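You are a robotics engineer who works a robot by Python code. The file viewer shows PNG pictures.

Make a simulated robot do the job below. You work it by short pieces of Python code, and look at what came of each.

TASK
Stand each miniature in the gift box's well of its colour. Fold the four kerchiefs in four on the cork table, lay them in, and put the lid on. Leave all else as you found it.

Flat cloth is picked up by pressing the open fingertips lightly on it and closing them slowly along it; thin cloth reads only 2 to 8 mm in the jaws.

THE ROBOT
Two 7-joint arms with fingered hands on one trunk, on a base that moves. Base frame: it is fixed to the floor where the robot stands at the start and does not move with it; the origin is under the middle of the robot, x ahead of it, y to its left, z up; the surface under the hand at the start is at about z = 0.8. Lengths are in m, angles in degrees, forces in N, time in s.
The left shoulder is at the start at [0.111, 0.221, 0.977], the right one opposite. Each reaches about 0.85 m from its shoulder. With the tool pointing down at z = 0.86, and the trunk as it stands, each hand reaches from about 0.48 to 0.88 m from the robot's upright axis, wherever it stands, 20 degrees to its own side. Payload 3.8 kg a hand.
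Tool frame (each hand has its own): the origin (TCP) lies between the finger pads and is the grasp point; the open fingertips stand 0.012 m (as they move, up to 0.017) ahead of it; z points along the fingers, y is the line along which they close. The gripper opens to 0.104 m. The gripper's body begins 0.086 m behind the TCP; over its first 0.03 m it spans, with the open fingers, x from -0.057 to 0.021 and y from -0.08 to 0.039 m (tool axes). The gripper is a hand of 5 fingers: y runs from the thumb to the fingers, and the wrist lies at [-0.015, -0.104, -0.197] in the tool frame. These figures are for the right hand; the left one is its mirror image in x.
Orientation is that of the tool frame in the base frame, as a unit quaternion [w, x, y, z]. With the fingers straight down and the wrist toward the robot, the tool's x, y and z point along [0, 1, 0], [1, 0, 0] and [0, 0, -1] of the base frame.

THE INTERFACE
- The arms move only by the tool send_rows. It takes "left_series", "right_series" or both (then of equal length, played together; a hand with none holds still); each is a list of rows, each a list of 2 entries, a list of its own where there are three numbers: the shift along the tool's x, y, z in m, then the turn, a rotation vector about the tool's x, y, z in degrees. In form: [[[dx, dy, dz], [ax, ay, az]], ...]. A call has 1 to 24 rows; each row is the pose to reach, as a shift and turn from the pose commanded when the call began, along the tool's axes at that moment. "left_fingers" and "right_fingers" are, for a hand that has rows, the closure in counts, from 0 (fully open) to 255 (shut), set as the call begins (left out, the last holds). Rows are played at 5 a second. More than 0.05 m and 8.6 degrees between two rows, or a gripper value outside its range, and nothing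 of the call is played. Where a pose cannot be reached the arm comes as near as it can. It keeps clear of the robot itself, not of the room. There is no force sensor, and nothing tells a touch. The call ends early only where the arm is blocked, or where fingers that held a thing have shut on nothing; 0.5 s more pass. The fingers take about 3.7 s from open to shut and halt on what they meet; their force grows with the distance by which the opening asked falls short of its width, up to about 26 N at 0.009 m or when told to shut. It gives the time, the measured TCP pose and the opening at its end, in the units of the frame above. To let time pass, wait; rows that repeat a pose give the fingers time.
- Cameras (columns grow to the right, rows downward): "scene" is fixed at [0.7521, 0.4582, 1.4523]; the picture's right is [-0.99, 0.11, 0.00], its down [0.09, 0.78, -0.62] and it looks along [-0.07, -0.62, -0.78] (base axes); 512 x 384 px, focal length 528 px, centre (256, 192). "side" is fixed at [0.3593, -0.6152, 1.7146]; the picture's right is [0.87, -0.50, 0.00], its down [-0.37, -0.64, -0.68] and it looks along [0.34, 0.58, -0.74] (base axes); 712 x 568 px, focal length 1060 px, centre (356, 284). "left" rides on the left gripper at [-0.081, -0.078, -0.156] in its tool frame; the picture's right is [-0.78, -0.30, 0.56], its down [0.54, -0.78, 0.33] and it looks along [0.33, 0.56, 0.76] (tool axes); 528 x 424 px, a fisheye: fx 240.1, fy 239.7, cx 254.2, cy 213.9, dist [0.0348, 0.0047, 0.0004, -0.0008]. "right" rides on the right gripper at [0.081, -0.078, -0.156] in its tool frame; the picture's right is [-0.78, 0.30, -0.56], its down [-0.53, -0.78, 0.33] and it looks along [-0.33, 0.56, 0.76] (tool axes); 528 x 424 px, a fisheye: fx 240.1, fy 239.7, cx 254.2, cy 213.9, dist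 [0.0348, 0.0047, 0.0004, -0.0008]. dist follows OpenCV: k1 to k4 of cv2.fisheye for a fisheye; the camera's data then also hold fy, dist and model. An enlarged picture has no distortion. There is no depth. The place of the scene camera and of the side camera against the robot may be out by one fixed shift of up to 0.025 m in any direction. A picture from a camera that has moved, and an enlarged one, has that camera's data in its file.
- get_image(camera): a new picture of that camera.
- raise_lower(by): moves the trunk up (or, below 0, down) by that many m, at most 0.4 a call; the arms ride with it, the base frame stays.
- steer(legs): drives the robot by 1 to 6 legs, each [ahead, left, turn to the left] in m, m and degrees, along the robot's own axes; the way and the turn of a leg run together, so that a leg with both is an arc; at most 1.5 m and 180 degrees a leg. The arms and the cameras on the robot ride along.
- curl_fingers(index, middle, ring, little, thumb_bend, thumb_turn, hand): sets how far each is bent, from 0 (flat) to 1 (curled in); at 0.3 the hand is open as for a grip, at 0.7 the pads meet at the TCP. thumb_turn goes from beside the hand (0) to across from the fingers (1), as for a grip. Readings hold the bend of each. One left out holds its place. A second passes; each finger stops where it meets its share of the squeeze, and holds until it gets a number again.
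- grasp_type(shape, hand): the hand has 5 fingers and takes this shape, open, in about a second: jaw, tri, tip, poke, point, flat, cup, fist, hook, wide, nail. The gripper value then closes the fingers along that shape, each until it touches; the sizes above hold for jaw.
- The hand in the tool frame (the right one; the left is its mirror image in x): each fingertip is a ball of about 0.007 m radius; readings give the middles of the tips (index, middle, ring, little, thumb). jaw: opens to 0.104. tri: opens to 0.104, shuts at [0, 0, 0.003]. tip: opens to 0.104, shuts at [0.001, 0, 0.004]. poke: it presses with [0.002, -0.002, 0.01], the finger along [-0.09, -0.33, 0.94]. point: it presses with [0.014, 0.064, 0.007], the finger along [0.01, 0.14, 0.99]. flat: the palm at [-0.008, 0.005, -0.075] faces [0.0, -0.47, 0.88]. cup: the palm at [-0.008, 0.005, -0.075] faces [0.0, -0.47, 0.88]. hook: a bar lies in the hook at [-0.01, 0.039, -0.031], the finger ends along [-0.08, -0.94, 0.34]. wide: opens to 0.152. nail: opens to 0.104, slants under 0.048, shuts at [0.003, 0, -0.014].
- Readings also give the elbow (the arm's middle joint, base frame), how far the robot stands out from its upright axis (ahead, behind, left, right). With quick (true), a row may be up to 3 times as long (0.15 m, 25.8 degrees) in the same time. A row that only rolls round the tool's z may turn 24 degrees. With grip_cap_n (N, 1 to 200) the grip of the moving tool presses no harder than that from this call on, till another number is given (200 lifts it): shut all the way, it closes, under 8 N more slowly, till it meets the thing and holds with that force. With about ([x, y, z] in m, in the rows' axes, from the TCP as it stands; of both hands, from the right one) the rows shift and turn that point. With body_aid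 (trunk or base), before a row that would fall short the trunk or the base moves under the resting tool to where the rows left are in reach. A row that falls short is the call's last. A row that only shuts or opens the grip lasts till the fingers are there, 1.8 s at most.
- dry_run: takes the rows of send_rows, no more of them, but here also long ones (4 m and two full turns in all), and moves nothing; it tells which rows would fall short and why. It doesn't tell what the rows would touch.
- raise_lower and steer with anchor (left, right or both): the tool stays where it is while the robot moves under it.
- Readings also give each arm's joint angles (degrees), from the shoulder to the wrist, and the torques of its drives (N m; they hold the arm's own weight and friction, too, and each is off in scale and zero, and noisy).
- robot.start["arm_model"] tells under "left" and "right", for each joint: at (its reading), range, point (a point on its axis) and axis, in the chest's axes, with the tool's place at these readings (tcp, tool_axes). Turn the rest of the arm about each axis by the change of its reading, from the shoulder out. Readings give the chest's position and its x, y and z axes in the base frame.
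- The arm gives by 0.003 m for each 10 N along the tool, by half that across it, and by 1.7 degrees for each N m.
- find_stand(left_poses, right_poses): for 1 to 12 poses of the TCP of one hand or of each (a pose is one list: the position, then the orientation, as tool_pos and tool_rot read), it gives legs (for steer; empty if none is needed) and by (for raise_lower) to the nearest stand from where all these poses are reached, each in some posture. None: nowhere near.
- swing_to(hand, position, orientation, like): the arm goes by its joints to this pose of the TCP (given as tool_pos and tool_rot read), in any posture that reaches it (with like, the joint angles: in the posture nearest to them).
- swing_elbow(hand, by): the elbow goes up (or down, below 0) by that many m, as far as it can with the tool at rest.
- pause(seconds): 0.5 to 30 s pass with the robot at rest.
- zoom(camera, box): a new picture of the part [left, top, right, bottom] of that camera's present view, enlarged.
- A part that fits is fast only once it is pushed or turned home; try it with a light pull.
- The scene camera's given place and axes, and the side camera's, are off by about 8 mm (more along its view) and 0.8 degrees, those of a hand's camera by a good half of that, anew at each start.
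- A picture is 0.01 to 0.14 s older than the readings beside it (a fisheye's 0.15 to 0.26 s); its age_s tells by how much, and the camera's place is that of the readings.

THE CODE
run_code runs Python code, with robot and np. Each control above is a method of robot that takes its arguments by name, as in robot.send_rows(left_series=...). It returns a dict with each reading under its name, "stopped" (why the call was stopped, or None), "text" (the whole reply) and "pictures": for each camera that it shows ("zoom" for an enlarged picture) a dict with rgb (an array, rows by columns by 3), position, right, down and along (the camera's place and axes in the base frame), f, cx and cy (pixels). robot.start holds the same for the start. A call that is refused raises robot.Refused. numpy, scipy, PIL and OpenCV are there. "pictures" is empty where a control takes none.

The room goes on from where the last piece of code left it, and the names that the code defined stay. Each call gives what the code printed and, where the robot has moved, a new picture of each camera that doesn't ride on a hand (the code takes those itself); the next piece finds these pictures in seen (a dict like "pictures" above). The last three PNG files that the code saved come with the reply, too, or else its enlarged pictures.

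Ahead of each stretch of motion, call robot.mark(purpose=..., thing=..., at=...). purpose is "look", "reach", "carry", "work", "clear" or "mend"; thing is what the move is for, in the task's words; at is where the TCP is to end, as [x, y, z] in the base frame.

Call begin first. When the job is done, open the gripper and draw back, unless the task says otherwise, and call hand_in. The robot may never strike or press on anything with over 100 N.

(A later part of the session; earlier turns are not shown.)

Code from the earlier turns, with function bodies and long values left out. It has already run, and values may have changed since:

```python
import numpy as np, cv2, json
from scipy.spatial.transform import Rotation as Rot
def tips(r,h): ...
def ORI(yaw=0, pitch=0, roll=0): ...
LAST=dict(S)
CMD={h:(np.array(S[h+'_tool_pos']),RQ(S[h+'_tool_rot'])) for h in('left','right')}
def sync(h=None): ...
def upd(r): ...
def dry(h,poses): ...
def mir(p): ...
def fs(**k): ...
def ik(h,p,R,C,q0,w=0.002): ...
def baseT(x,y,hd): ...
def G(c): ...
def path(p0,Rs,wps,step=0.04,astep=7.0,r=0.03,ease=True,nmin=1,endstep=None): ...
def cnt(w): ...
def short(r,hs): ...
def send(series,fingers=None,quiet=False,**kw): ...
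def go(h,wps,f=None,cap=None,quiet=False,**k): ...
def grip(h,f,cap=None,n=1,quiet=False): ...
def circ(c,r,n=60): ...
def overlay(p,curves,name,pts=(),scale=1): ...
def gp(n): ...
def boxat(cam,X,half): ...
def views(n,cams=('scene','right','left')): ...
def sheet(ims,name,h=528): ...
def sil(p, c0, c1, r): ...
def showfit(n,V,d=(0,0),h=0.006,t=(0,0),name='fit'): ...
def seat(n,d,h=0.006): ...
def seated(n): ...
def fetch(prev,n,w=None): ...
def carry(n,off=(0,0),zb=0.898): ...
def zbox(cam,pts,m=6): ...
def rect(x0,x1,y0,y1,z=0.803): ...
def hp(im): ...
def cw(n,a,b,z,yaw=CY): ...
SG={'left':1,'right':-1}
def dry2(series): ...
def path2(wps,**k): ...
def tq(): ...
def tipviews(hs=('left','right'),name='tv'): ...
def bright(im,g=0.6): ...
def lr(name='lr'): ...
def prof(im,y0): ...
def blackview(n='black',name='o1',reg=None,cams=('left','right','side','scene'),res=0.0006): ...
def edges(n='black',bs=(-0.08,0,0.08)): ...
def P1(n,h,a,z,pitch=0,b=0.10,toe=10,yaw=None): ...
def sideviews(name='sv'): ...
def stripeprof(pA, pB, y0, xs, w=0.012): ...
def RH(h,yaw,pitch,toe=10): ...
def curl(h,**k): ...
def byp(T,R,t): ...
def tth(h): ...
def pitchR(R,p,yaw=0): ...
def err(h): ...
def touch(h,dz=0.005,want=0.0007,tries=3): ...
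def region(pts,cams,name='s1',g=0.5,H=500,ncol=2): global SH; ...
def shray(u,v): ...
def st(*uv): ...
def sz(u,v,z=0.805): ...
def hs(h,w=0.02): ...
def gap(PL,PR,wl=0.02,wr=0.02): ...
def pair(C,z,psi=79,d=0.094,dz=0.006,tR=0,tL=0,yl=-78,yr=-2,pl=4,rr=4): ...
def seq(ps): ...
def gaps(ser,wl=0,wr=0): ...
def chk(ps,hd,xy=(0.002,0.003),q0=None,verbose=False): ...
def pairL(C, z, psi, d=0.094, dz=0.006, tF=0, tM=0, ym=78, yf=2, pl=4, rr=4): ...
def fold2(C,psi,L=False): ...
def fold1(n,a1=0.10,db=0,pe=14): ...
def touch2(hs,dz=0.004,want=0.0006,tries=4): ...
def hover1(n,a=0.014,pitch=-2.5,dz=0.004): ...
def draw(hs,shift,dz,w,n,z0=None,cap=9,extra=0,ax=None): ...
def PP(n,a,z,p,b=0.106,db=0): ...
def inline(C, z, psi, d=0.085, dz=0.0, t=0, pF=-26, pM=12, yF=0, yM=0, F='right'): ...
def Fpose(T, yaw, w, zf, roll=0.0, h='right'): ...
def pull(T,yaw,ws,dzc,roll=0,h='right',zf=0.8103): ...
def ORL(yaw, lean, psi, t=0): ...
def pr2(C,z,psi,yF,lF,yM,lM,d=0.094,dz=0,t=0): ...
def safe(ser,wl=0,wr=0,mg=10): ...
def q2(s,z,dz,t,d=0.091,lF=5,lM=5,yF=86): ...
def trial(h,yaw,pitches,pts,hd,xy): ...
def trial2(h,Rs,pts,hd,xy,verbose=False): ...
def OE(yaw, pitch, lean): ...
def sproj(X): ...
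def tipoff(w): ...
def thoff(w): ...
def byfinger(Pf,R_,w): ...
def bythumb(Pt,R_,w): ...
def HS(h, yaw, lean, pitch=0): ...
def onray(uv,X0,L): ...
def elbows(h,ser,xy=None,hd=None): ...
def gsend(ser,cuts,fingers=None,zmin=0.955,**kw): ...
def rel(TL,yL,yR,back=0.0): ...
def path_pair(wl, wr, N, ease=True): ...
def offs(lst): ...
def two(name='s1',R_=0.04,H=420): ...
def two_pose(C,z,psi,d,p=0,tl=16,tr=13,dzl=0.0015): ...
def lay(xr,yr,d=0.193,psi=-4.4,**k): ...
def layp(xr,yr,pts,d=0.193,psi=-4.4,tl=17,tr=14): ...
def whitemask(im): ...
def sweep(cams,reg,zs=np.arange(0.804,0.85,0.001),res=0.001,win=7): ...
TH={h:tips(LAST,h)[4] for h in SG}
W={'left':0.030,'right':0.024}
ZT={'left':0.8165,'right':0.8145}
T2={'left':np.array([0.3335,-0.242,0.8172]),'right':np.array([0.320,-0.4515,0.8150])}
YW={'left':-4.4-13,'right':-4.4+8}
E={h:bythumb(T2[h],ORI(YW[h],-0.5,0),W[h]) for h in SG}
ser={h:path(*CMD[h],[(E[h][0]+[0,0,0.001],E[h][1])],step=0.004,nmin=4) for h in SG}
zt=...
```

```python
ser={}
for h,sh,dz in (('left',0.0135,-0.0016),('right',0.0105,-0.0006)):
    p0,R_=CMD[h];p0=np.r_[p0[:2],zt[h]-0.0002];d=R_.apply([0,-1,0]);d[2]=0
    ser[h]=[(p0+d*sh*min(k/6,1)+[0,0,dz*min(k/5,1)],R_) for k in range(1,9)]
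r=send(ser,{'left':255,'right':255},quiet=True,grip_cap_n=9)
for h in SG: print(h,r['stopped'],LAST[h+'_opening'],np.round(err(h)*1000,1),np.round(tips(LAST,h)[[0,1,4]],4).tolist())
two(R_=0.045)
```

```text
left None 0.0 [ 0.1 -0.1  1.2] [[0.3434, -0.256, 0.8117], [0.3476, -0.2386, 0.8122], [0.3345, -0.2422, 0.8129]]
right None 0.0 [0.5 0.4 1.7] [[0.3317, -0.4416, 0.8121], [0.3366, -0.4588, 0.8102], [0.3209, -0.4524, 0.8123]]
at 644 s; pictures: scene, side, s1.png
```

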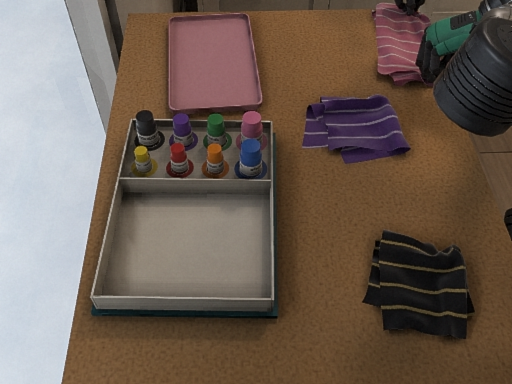

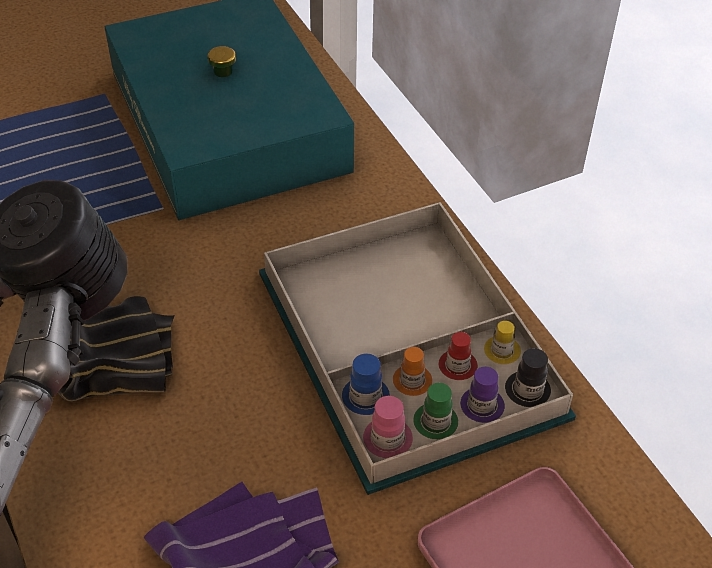

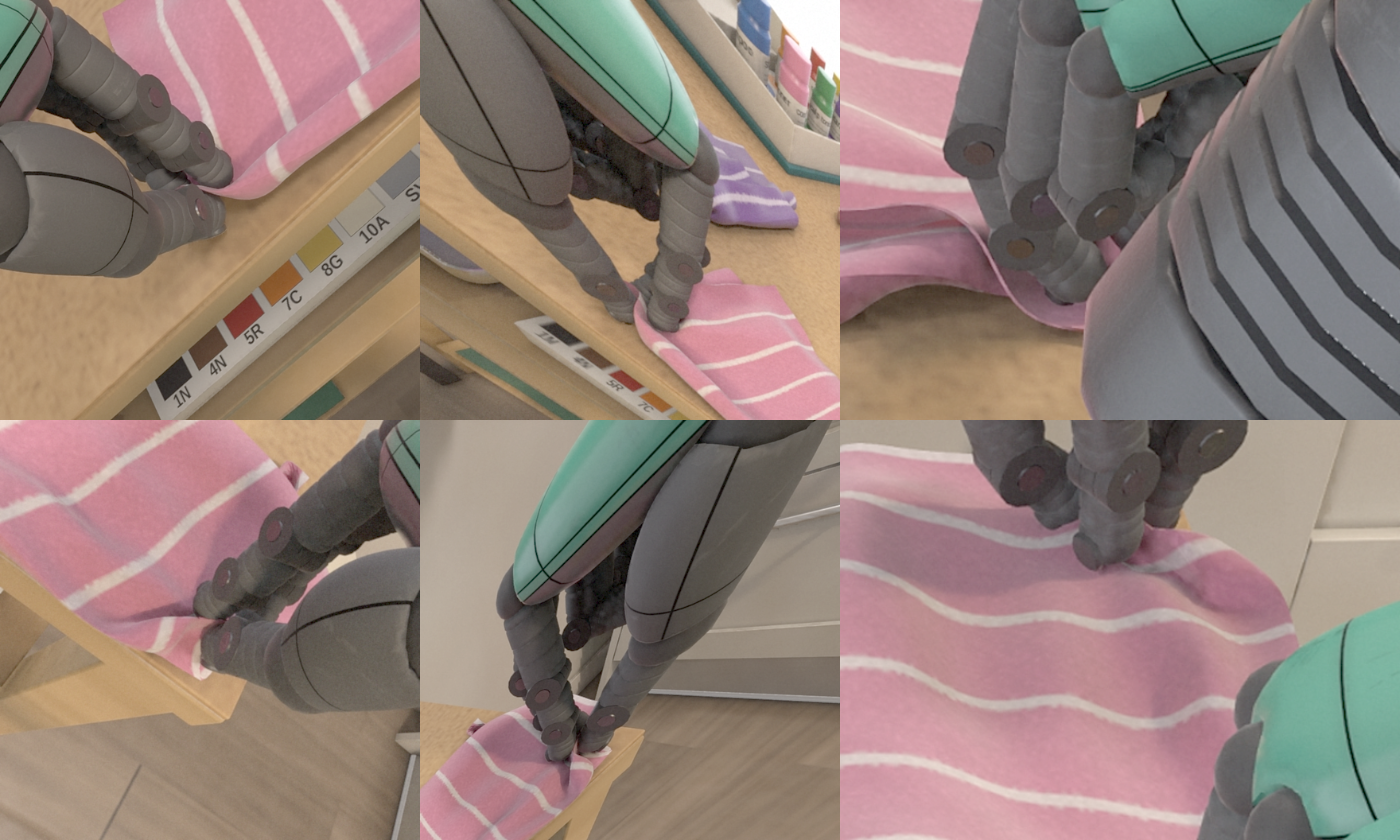

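```python
c0=(CMD['left'][0]+CMD['right'][0])/2;d0=np.linalg.norm((CMD['left'][0]-CMD['right'][0])[:2]);print(c0,d0)
robot.mark(purpose='work',thing='pink kerchief',at=[0.36,-0.45,0.955])
A=two_pose(c0+[0.002,0,0],0.832,-4,d0-0.001,0,13,9);B=two_pose(c0+[0.02,-0.001,0],0.885,-4.4,d0,0,12,10);C=two_pose(c0+[0.032,-0.002,0],0.958,-4.4,d0+0.001,0,12,10)
ser=path_pair([p['left'] for p in (A,B,C)],[p['right'] for p in (A,B,C)],11)
if safe(ser,0,0):
    send(ser,{'left':255,'right':255},grip_cap_n=14)
    region([[0.33,-0.22,0.81],[0.33,-0.48,0.81],[0.38,-0.22,0.98],[0.35,-0.48,0.98],[0.42,-0.24,0.81]],['left','right','scene'],'s1',H=600,g=0.6)
```

```text
[ 0.336  -0.3479  0.8149] 0.20646976571962375
gap 18 ['every row is in reach']
t=646.7 stopped=None
 left: pos [0.3758, -0.2473, 0.9595] err_mm [-0.2 -0.9  0. ] rot_err [ 0.4  0.3 -0. ] open 0.0 q [143.2, 20.7, -87.5, 111.5, 87.4, -100.3, 100.8]
 right: pos [0.3597, -0.4531, 0.9581] err_mm [-0.4  0.2  0.1] rot_err [ 0.1 -0.1  0.2] open 0.0 q [114.1, 64.7, -63.7, 108.6, 94.3, -80.7, 10.9] left joints allow a turn about the tool's z of: [200.0, -100.0] right joints allow a turn about the tool's z of: [170.0, -100.0]
at 648 s; pictures: scene, side, s1.png
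```

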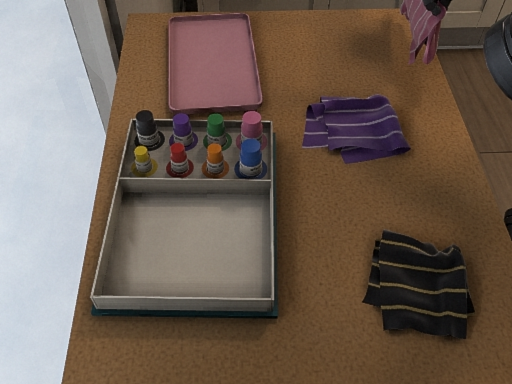

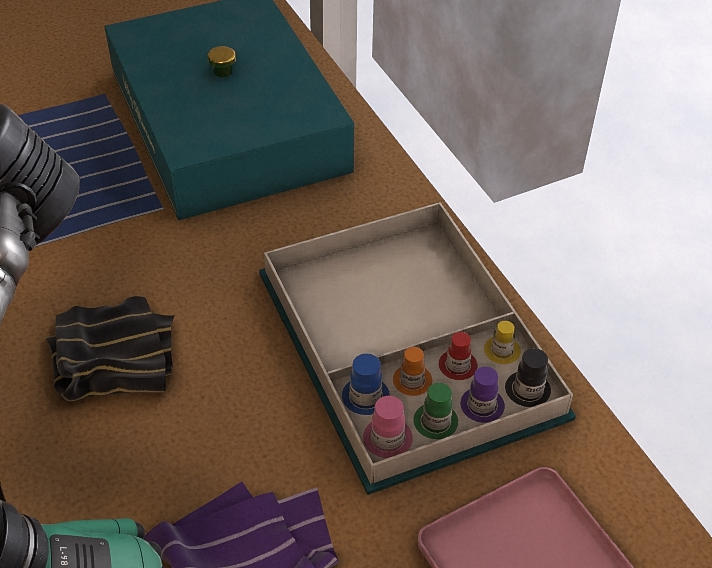

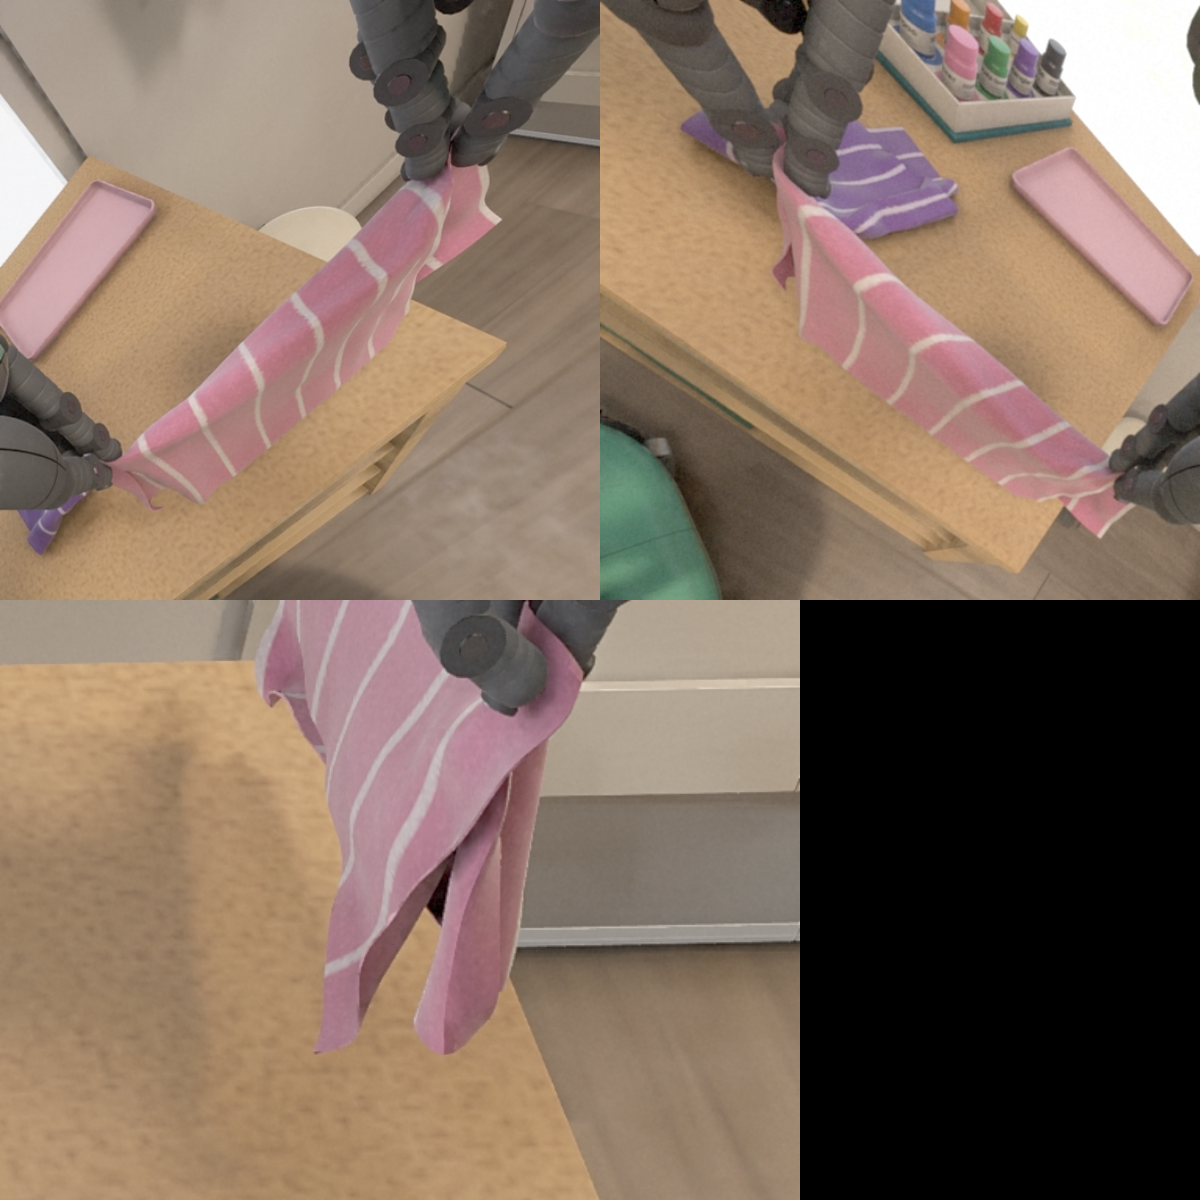

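```python
cr=[st((140,446),(803,209)),st((192,399),(858,287)),st((243,346),(912,349)),st((294,297),(972,392)),st((351,243),(1030,440)),st((408,186),(1100,470))]
for c_ in cr: print(c_)
print('near bottom',st((203,503),(803,334)),st((235,473),(847,366)),st((268,447),(890,402)),st((302,415),(931,432)))
print('NL',st((160,508),(785,289),(445,1052)),'NR',st((498,220),(1101,536)))
print('FL',onray((316,1052),CMD['left'][0],0.12))
```

```text
(array([ 0.3596, -0.2719,  0.9649]), [np.float64(0.4), np.float64(0.4)])
(array([ 0.3507, -0.3057,  0.9667]), [np.float64(4.0), np.float64(4.0)])
(array([ 0.3438, -0.3366,  0.9726]), [np.float64(7.3), np.float64(7.3)])
(array([ 0.344 , -0.364 ,  0.9711]), [np.float64(6.6), np.float64(6.6)])
(array([ 0.3451, -0.3961,  0.9642]), [np.float64(7.0), np.float64(7.0)])
(array([ 0.3591, -0.4411,  0.9438]), [np.float64(2.6), np.float64(2.6)])
near bottom (array([ 0.3499, -0.2572,  0.858 ]), [np.float64(2.0), np.float64(2.0)]) (array([ 0.3469, -0.289 ,  0.8656]), [np.float64(1.5), np.float64(1.5)]) (array([ 0.3472, -0.3172,  0.8526]), [np.float64(1.2), np.float64(1.2)]) (array([ 0.347 , -0.3485,  0.8499]), [np.float64(0.7), np.float64(0.7)])
NL (array([ 0.3718, -0.2277,  0.8513]), [np.float64(2.3), np.float64(1.7), np.float64(3.4)]) NR (array([ 0.3444, -0.4903,  0.8743]), [np.float64(1.8), np.float64(1.8)])
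FL [array([ 0.4426, -0.1577,  0.9138]), array([ 0.4003, -0.244 ,  0.842 ])]
at 648 s; pictures: none, as the robot has not moved
```

```python
def legs_to(x,y,hd=None):
    x0,y0,h0=LAST['robot x, y, heading'];c,s=np.cos(np.radians(h0)),np.sin(np.radians(h0));dx,dy=x-x0,y-y0
    return [c*dx+s*dy,-s*dx+c*dy,0]
robot.mark(purpose='work',thing='pink kerchief',at=[0.455,-0.48,0.82])
lg=legs_to(-0.023-0.08,0.001+0.003);print(lg)
r=upd(robot.steer(legs=[lg]));sync();print(r['stopped'],LAST['robot x, y, heading'],CMD['left'][0],CMD['right'][0])
dd=np.linalg.norm((CMD['left'][0]-CMD['right'][0])[:2]);print(dd)
L=layp(0.455,-0.480,[(-0.177,0.017,0.90,-2),(-0.175,0.016,0.852,-5),(-0.14,0.014,0.838,-9),(-0.07,0.008,0.83,-10)],d=dd+0.002,tl=12,tr=10)
ser=path_pair([p['left'] for p in L],[p['right'] for p in L],16)
print(safe(ser,0,0),[np.round(p['right'][0],3).tolist() for p in L])
region([[0.26,-0.22,0.81],[0.26,-0.48,0.81],[0.3,-0.22,0.98],[0.28,-0.48,0.98],[0.36,-0.24,0.8],[0.35,-0.5,0.8]],['left','right'],'s1',H=600,g=0.6)
```

```text
[np.float64(-0.07149679474445358), np.float64(-0.03624677008051165), 0]
None [-0.1004, 0.0062, -29.1] [ 0.2983 -0.2431  0.9595] [ 0.2817 -0.4495  0.9574]
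0.2070664627601486
gap 20 ['every row is in reach']
True [[0.28, -0.449, 0.9], [0.282, -0.451, 0.852], [0.316, -0.455, 0.838], [0.386, -0.467, 0.83]]
at 650 s; pictures: scene, side, s1.png
```

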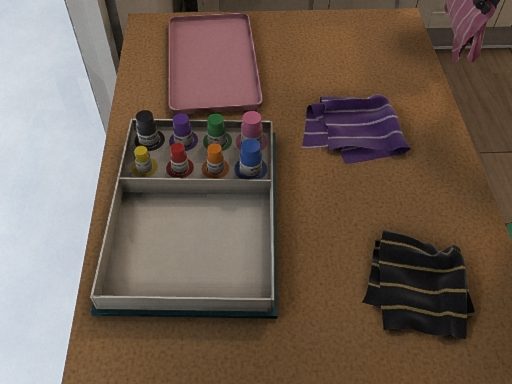

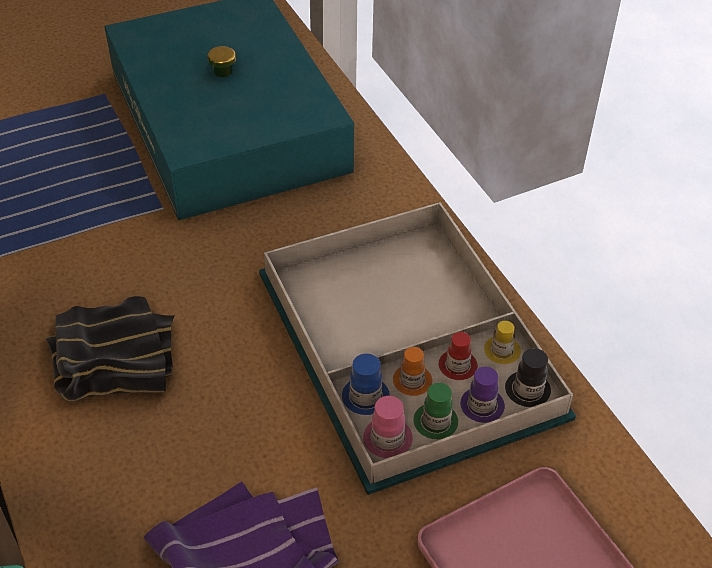

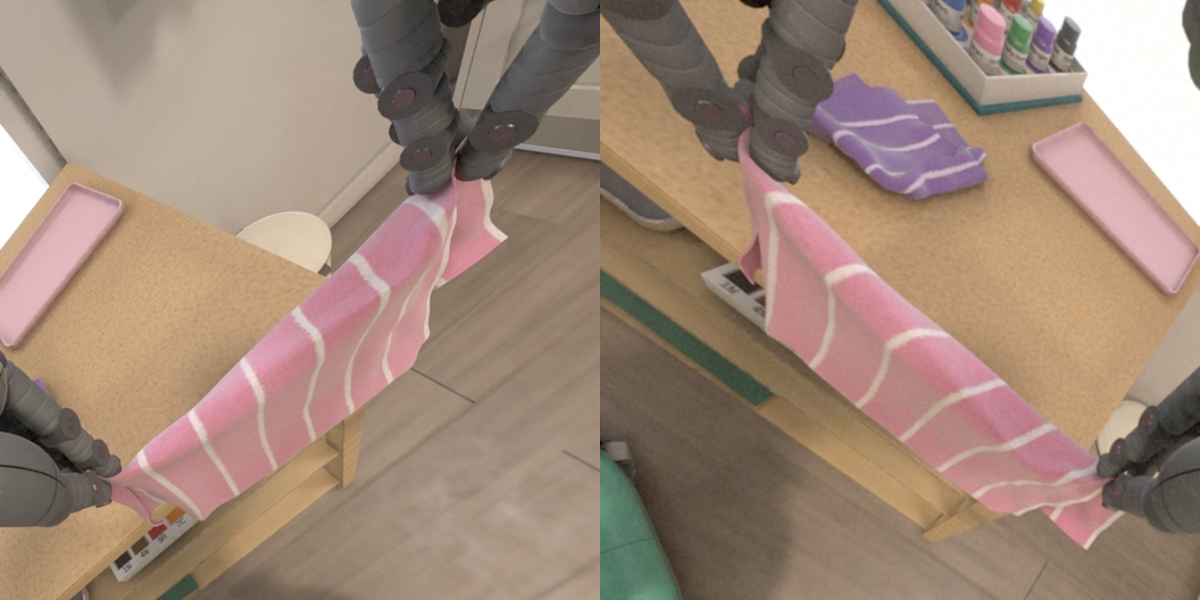

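```python
L=layp(0.455,-0.480,[(-0.193,0.017,0.93,-1),(-0.19,0.016,0.865,-4),(-0.16,0.015,0.842,-8),(-0.11,0.012,0.834,-10),(-0.06,0.007,0.83,-10)],d=dd+0.002,tl=12,tr=10)
ser=path_pair([p['left'] for p in L],[p['right'] for p in L],19)
if safe(ser,0,0):
    send(ser)
    region([[0.28,-0.22,0.78],[0.27,-0.5,0.78],[0.43,-0.22,0.84],[0.42,-0.5,0.84]],['left','right','scene'],'s1',H=600,g=0.6)
```

```text
gap 20 ['every row is in reach']
t=656.0 stopped=None
 left: pos [0.4109, -0.2595, 0.8318] err_mm [-0.9  0.5  0.3] rot_err [ 0.1 -0.2 -0.1] open 0.0 q [127.7, 27.2, -98.8, 100.6, 77.5, -82.7, 87.8]
 right: pos [0.3953, -0.4686, 0.8307] err_mm [-0.4 -0.2  0.7] rot_err [ 0.1 -0.3 -0.1] open 0.0 q [106.5, 42.6, -73.7, 80.7, 85.1, -75.4, 2.9] left joints allow a turn about the tool's z of: [160.0, -100.0] right joints allow a turn about the tool's z of: [130.0, -60.0]
at 656 s; pictures: scene, side, s1.png
```

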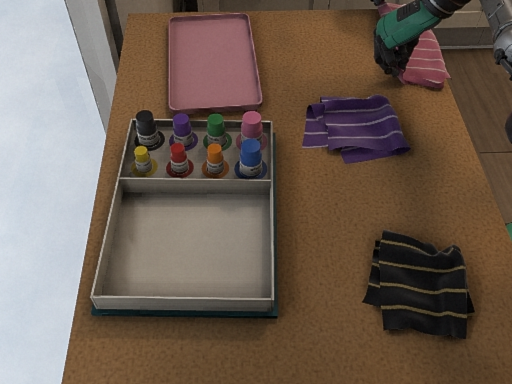

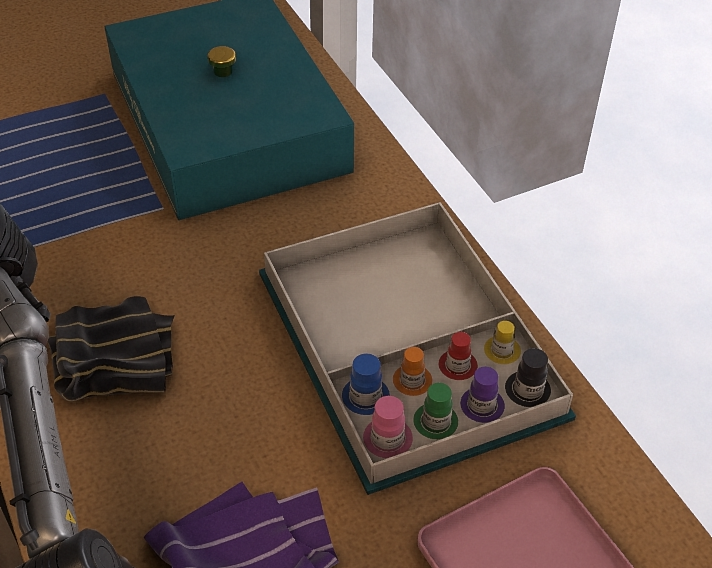

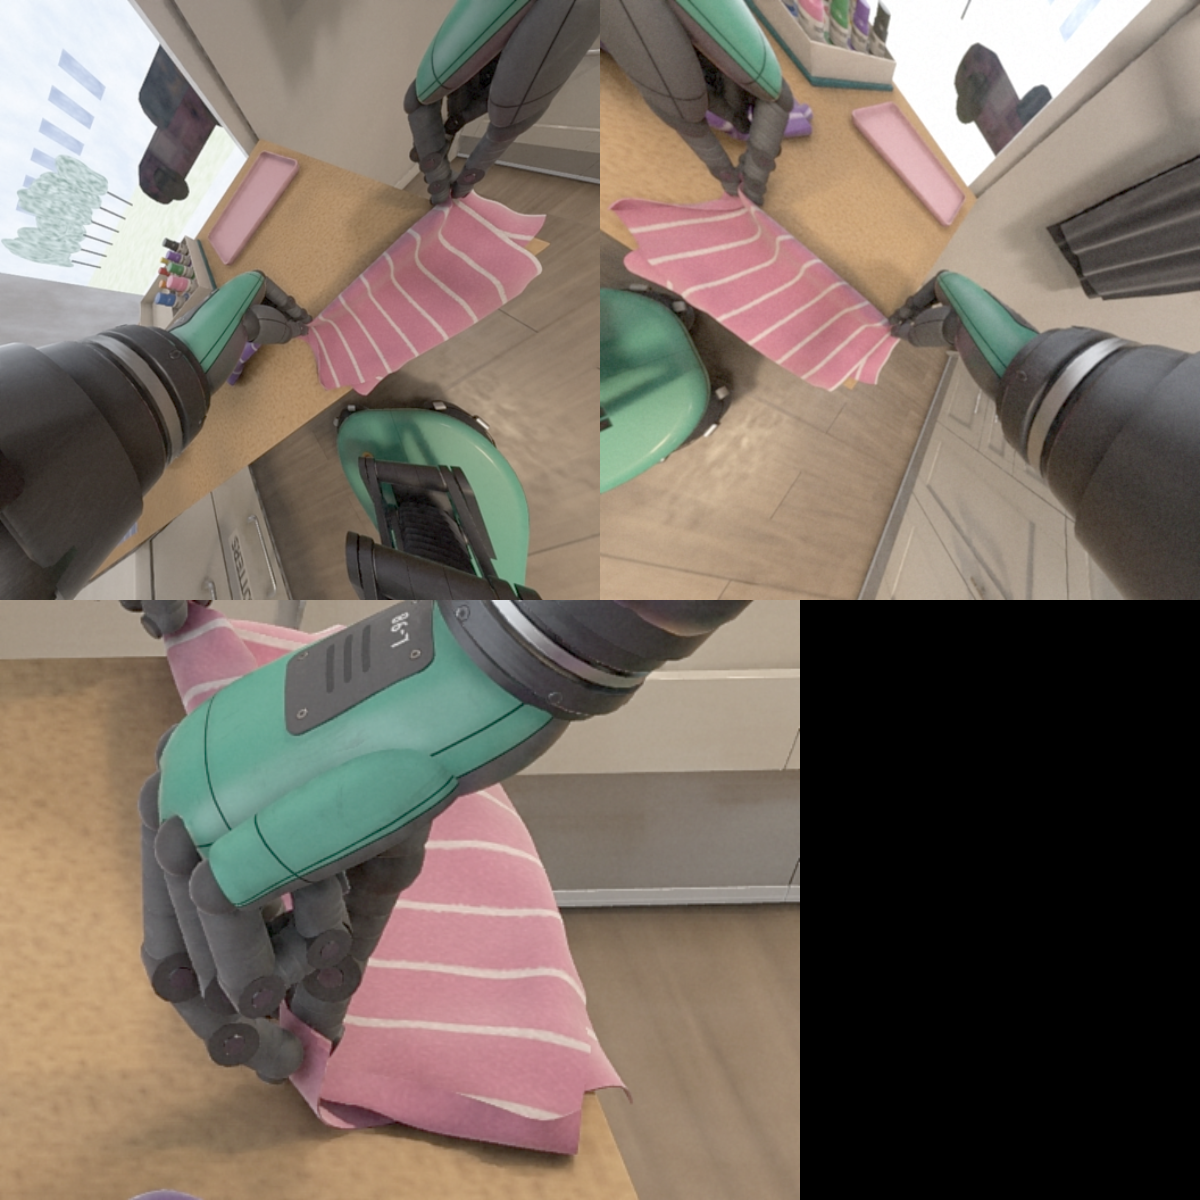

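```python
L=layp(0.455,-0.480,[(-0.03,0.003,0.826,-10),(-0.006,0,0.821,-10)],d=dd+0.003,tl=12,tr=10)
ser=path_pair([p['left'] for p in L],[p['right'] for p in L],6)
if safe(ser,0,0):
    send(ser)
    blackview('pink','o1',reg=(0.29,0.51,-0.53,-0.2),cams=('left','right','scene'),res=0.0005)
    region([[0.32,-0.22,0.80],[0.32,-0.31,0.80],[0.48,-0.22,0.83],[0.48,-0.31,0.83]],['left','right','scene'],'s1',H=500,g=0.6)
```

```text
gap 23 ['every row is in reach']
t=658.0 stopped=None
 left: pos [0.4647, -0.2703, 0.823] err_mm [-0.4 -0.2  0.5] rot_err [ 0.2 -0.  -0.1] open 0.0 q [124.7, 25.6, -98.8, 89.8, 76.3, -79.6, 79.2]
 right: pos [0.4482, -0.4792, 0.8217] err_mm [-0.8  0.3  0.7] rot_err [ 0.1 -0.3  0. ] open 0.0 q [107.1, 31.0, -73.4, 62.3, 84.2, -74.4, -4.5] left joints allow a turn about the tool's z of: [130.0, -80.0] right joints allow a turn about the tool's z of: [110.0, -30.0]
at 658 s; pictures: scene, side, o1.png, s1.png
```

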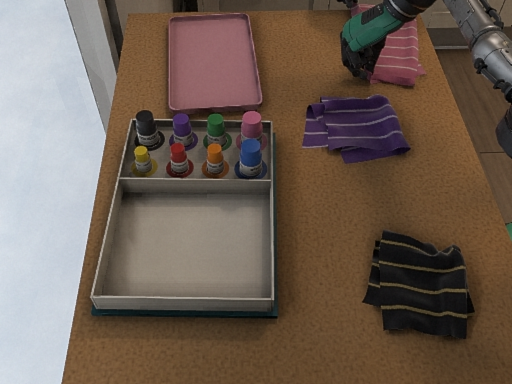

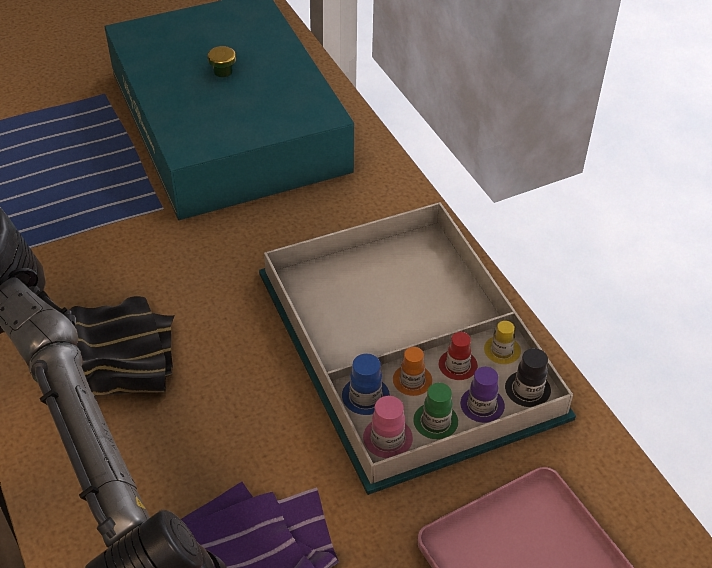

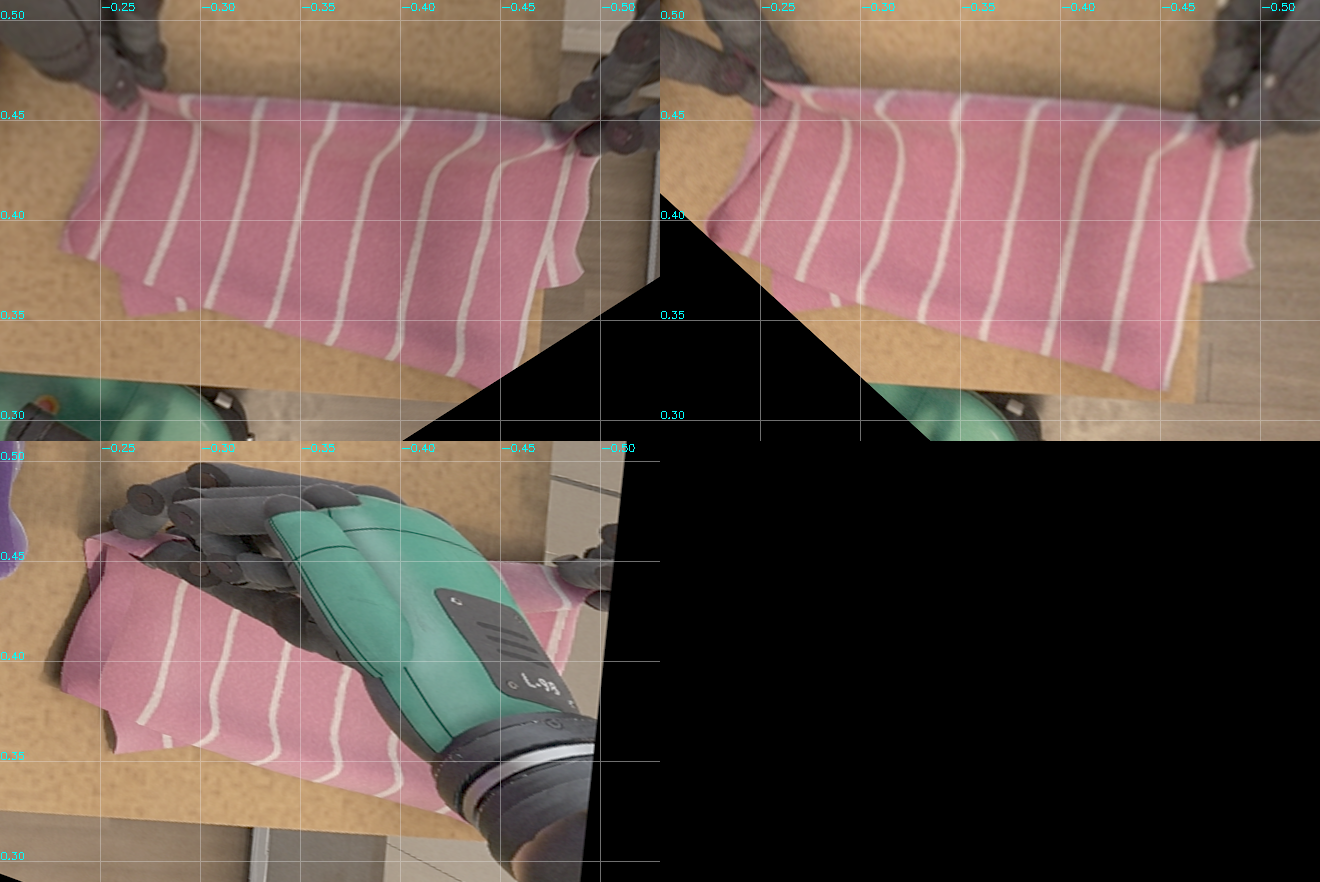

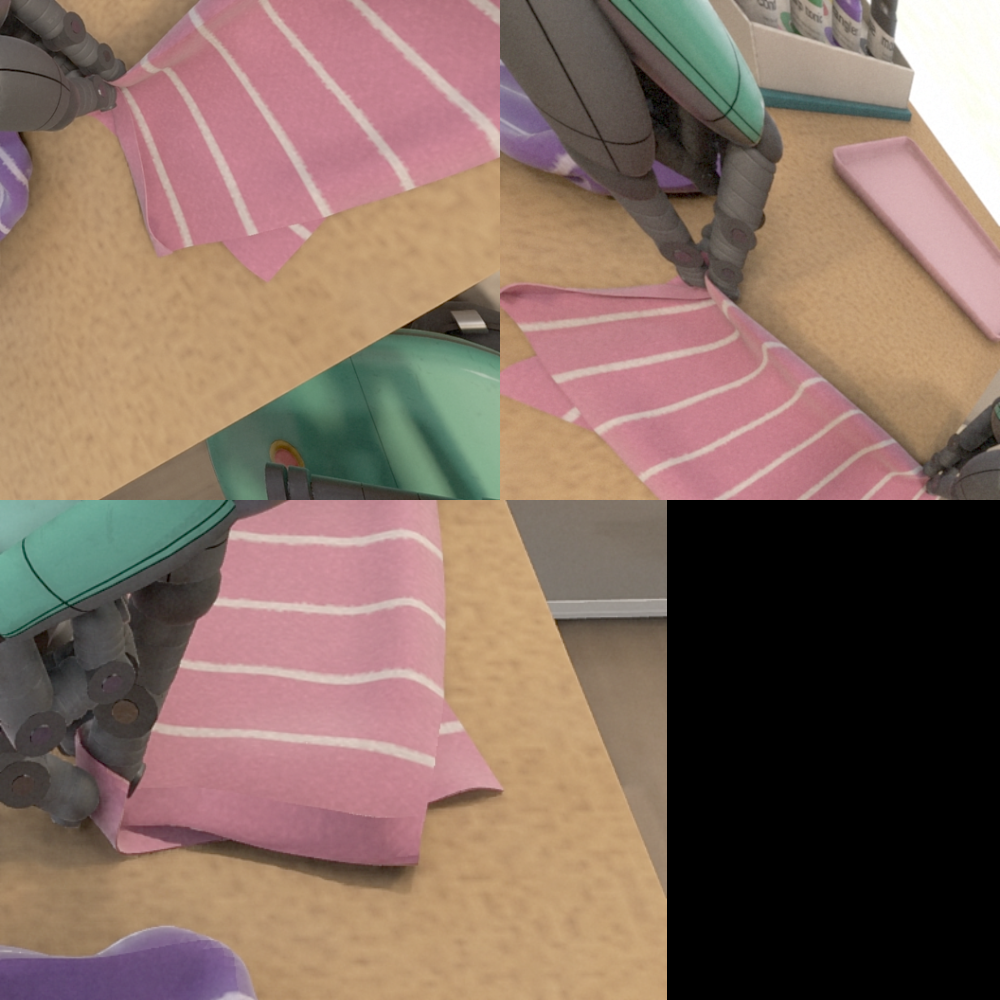

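```python
robot.mark(purpose='mend',thing='pink kerchief',at=[0.447,-0.474,0.817])
t0=tips(LAST,'right')[4];print(t0)
w=0.054;Tt=np.array([0.3835,-0.458,0.8165])
o=[]
for f,p,dz in [(0.04,-10,0.003),(0.2,-10,0.008),(0.42,-9,0.011),(0.64,-7,0.011),(0.85,-4,0.008),(1,0,0.004),(1,3,0)]:
    t=t0+(Tt-t0)*f;t[2]=Tt[2]+dz
    o.append(bythumb(t,ORI(5.6-4*f,p,0),w*f))
ser={'right':o}
if safe(ser,0,0.05):
    send(ser,{'right':cnt(w)},quiet=True)
    print(LAST['right_opening'],np.round(err('right')*1000,1),np.round(tips(LAST,'right')[[0,1,4]],4).tolist())
    zt=touch2(['right'],0.003);print(zt)
    region([[0.34,-0.42,0.80],[0.34,-0.51,0.80],[0.48,-0.42,0.83],[0.48,-0.51,0.83]],['right','left','scene'],'s1',H=500,g=0.6)
```

```text
[ 0.4387 -0.4814  0.8198]
gap 9 ['every row is in reach']
at 658 s; pictures: scene, side
```

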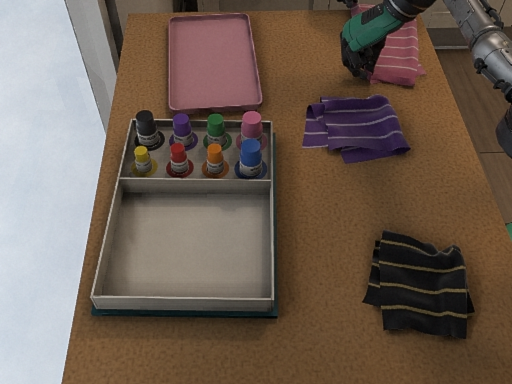

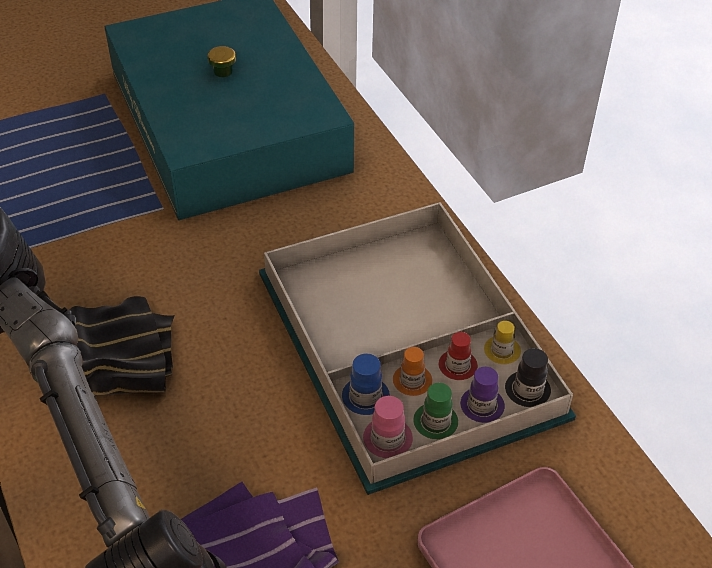

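```python
o=[];ol=[];Rl0=CMD['left'][1];pl0=CMD['left'][0]
for f,p,dz in [(0.04,-10,0.003),(0.2,-10,0.008),(0.42,-9,0.011),(0.64,-7,0.011),(0.85,-4,0.008),(1,0,0.004),(1,4,0)]:
    t=t0+(Tt-t0)*f;t[2]=Tt[2]+dz
    o.append(bythumb(t,ORI(5.6-16*f,p,8*f),w*f));ol.append((pl0,Rot.from_euler('z',-6*f,degrees=True)*Rl0))
ser={'right':o,'left':ol}
if safe(ser,0,0.05):
    send(ser,{'right':cnt(w)},quiet=True)
    print(LAST['right_opening'],np.round(err('right')*1000,1),np.round(tips(LAST,'right')[[0,1,4]],4).tolist())
    zt=touch2(['right'],0.003);print(zt)
    region([[0.34,-0.42,0.80],[0.34,-0.51,0.80],[0.48,-0.42,0.83],[0.48,-0.51,0.83]],['right','left','scene'],'s1',H=500,g=0.6)
```

```text
gap 18 ['every row is in reach']
0.0534 [-0.7  0.3  0.7] [[0.4519, -0.4625, 0.8207], [0.449, -0.4787, 0.8187], [0.3826, -0.4572, 0.8171]]
right z 0.8184 press -0.3 tips [0.8174 0.8154 0.8138]
right z 0.8174 press 0.5 tips [0.8172 0.8152 0.8136]
{'right': np.float64(0.8174111161447865)}
at 661 s; pictures: scene, side, s1.png
```

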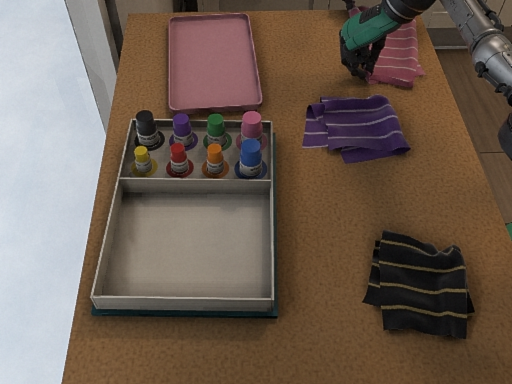

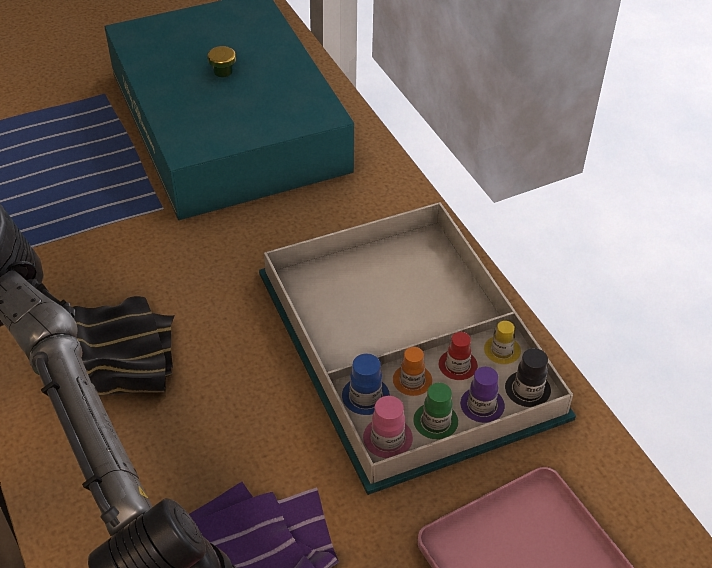

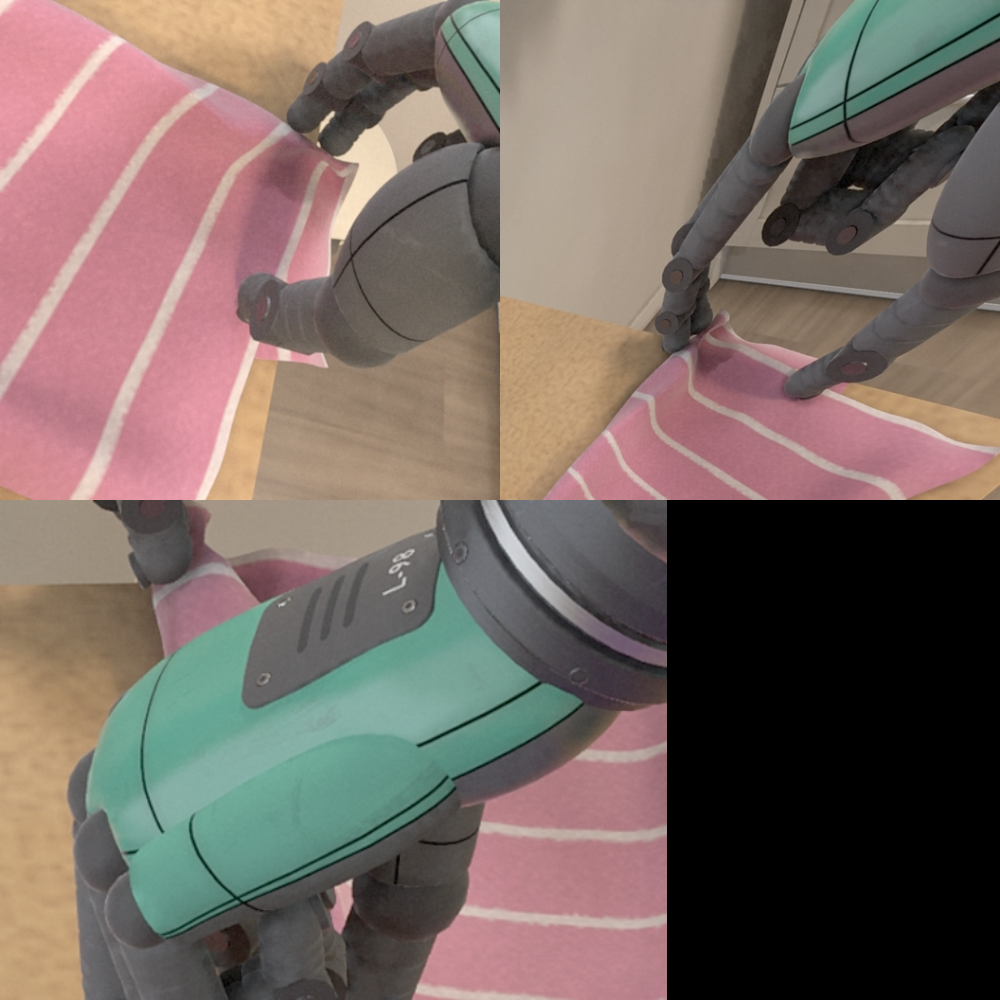

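```python
Rr=CMD['right'][1];p0=CMD['right'][0].copy();p0[2]-=0.0005
dv=np.array([np.cos(np.radians(-10.4)),np.sin(np.radians(-10.4)),0])
ser={'right':[(p0+dv*0.0135*k/5+[0,-0.003*k/5,-0.0006*k/5],Rr) for k in range(1,6)]}
r=send(ser,{'right':cnt(0.027)},quiet=True,grip_cap_n=9)
print(LAST['right_opening'],np.round(err('right')*1000,1),np.round(tips(LAST,'right')[[0,1,4]],4).tolist())
blackview('pink','o1',reg=(0.29,0.51,-0.53,-0.2),cams=('left','right'),res=0.0005)
region([[0.34,-0.42,0.80],[0.34,-0.51,0.80],[0.48,-0.42,0.83],[0.48,-0.51,0.83]],['right','left'],'s1',H=500,g=0.6)
```

```text
0.0191 [-1.1 -0.3  0.8] [[0.4479, -0.4648, 0.8161], [0.443, -0.481, 0.8139], [0.4166, -0.4678, 0.8145]]
at 662 s; pictures: scene, side, o1.png, s1.png
```

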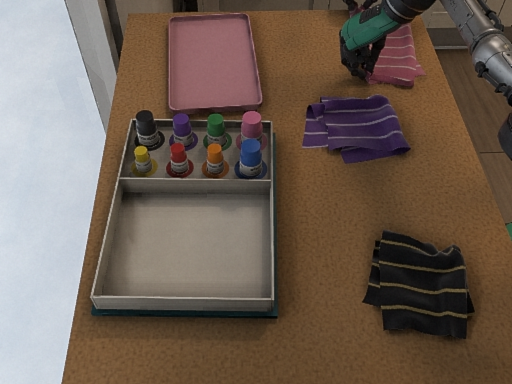

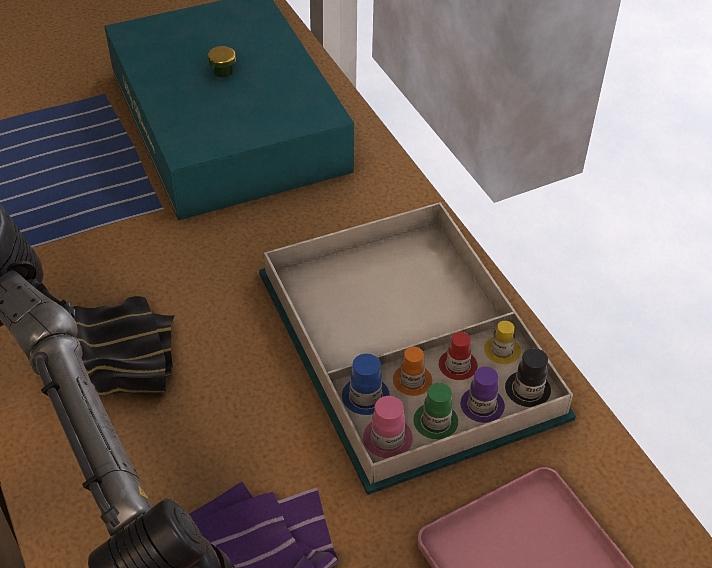

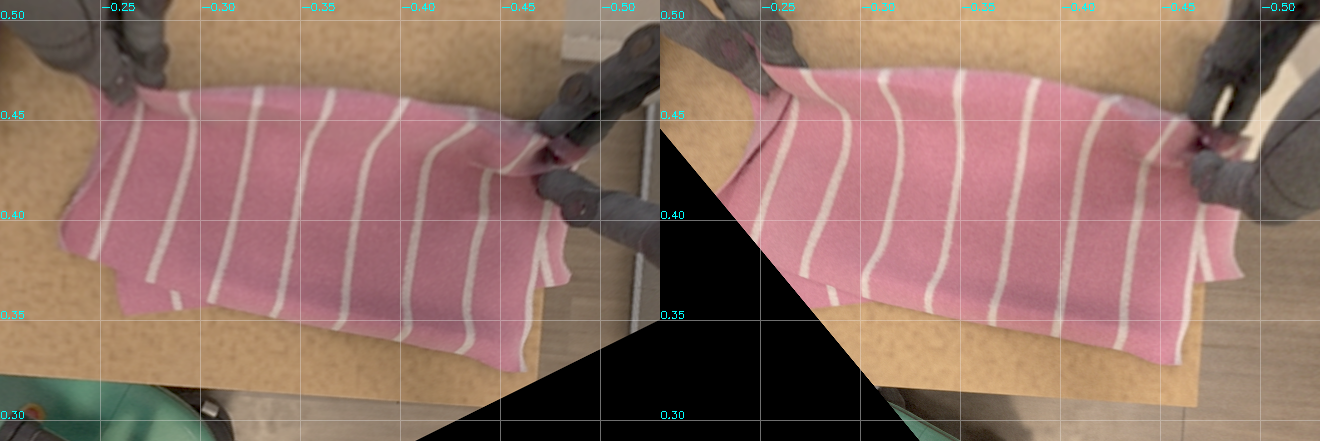

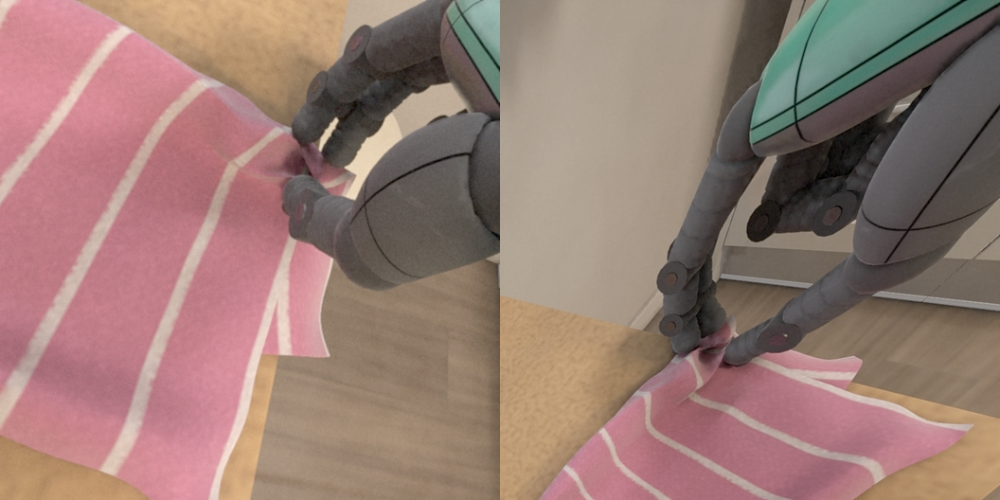

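```python
Rp=ORI(-8,-9,3);w=0.0
Ps=np.array([0.3185,-0.436,0.8125])
robot.mark(purpose='mend',thing='pink kerchief',at=[0.36,-0.46,0.815])
p0=CMD['right'][0]
s1=path(*CMD['right'],[(p0+[-0.002,0,0.03],CMD['right'][1])],step=0.015)
send({'right':s1},quiet=True)
s2=path(*CMD['right'],[byfinger(Ps+[0.004,0,0.026],Rp,w),byfinger(Ps,Rp,w)],step=0.025,r=0.015)
if safe({'right':s2},0,0.0):
    send({'right':s2},{'right':cnt(0.002)},quiet=True,grip_cap_n=9)
    print(LAST['right_opening'],np.round(err('right')*1000,1),np.round(tips(LAST,'right')[[0,1,4]],4).tolist())
    zt=touch2(['right'],0.0028);print(zt)
    region([[0.29,-0.39,0.80],[0.29,-0.5,0.80],[0.40,-0.39,0.82],[0.40,-0.5,0.82]],['right','left'],'s1',H=500,g=0.6)
```

```text
gap 31 ['every row is in reach']
0.0027 [-0.3 -0.1  0.1] [[0.3192, -0.4278, 0.8131], [0.3175, -0.4442, 0.8123], [0.3046, -0.4341, 0.8171]]
right z 0.8147 press 0.4 tips [0.8104 0.8098 0.8131]
right z 0.8137 press 1.2 tips [0.8102 0.8096 0.8129]
{'right': np.float64(0.8143403802474857)}
at 666 s; pictures: scene, side, s1.png
```

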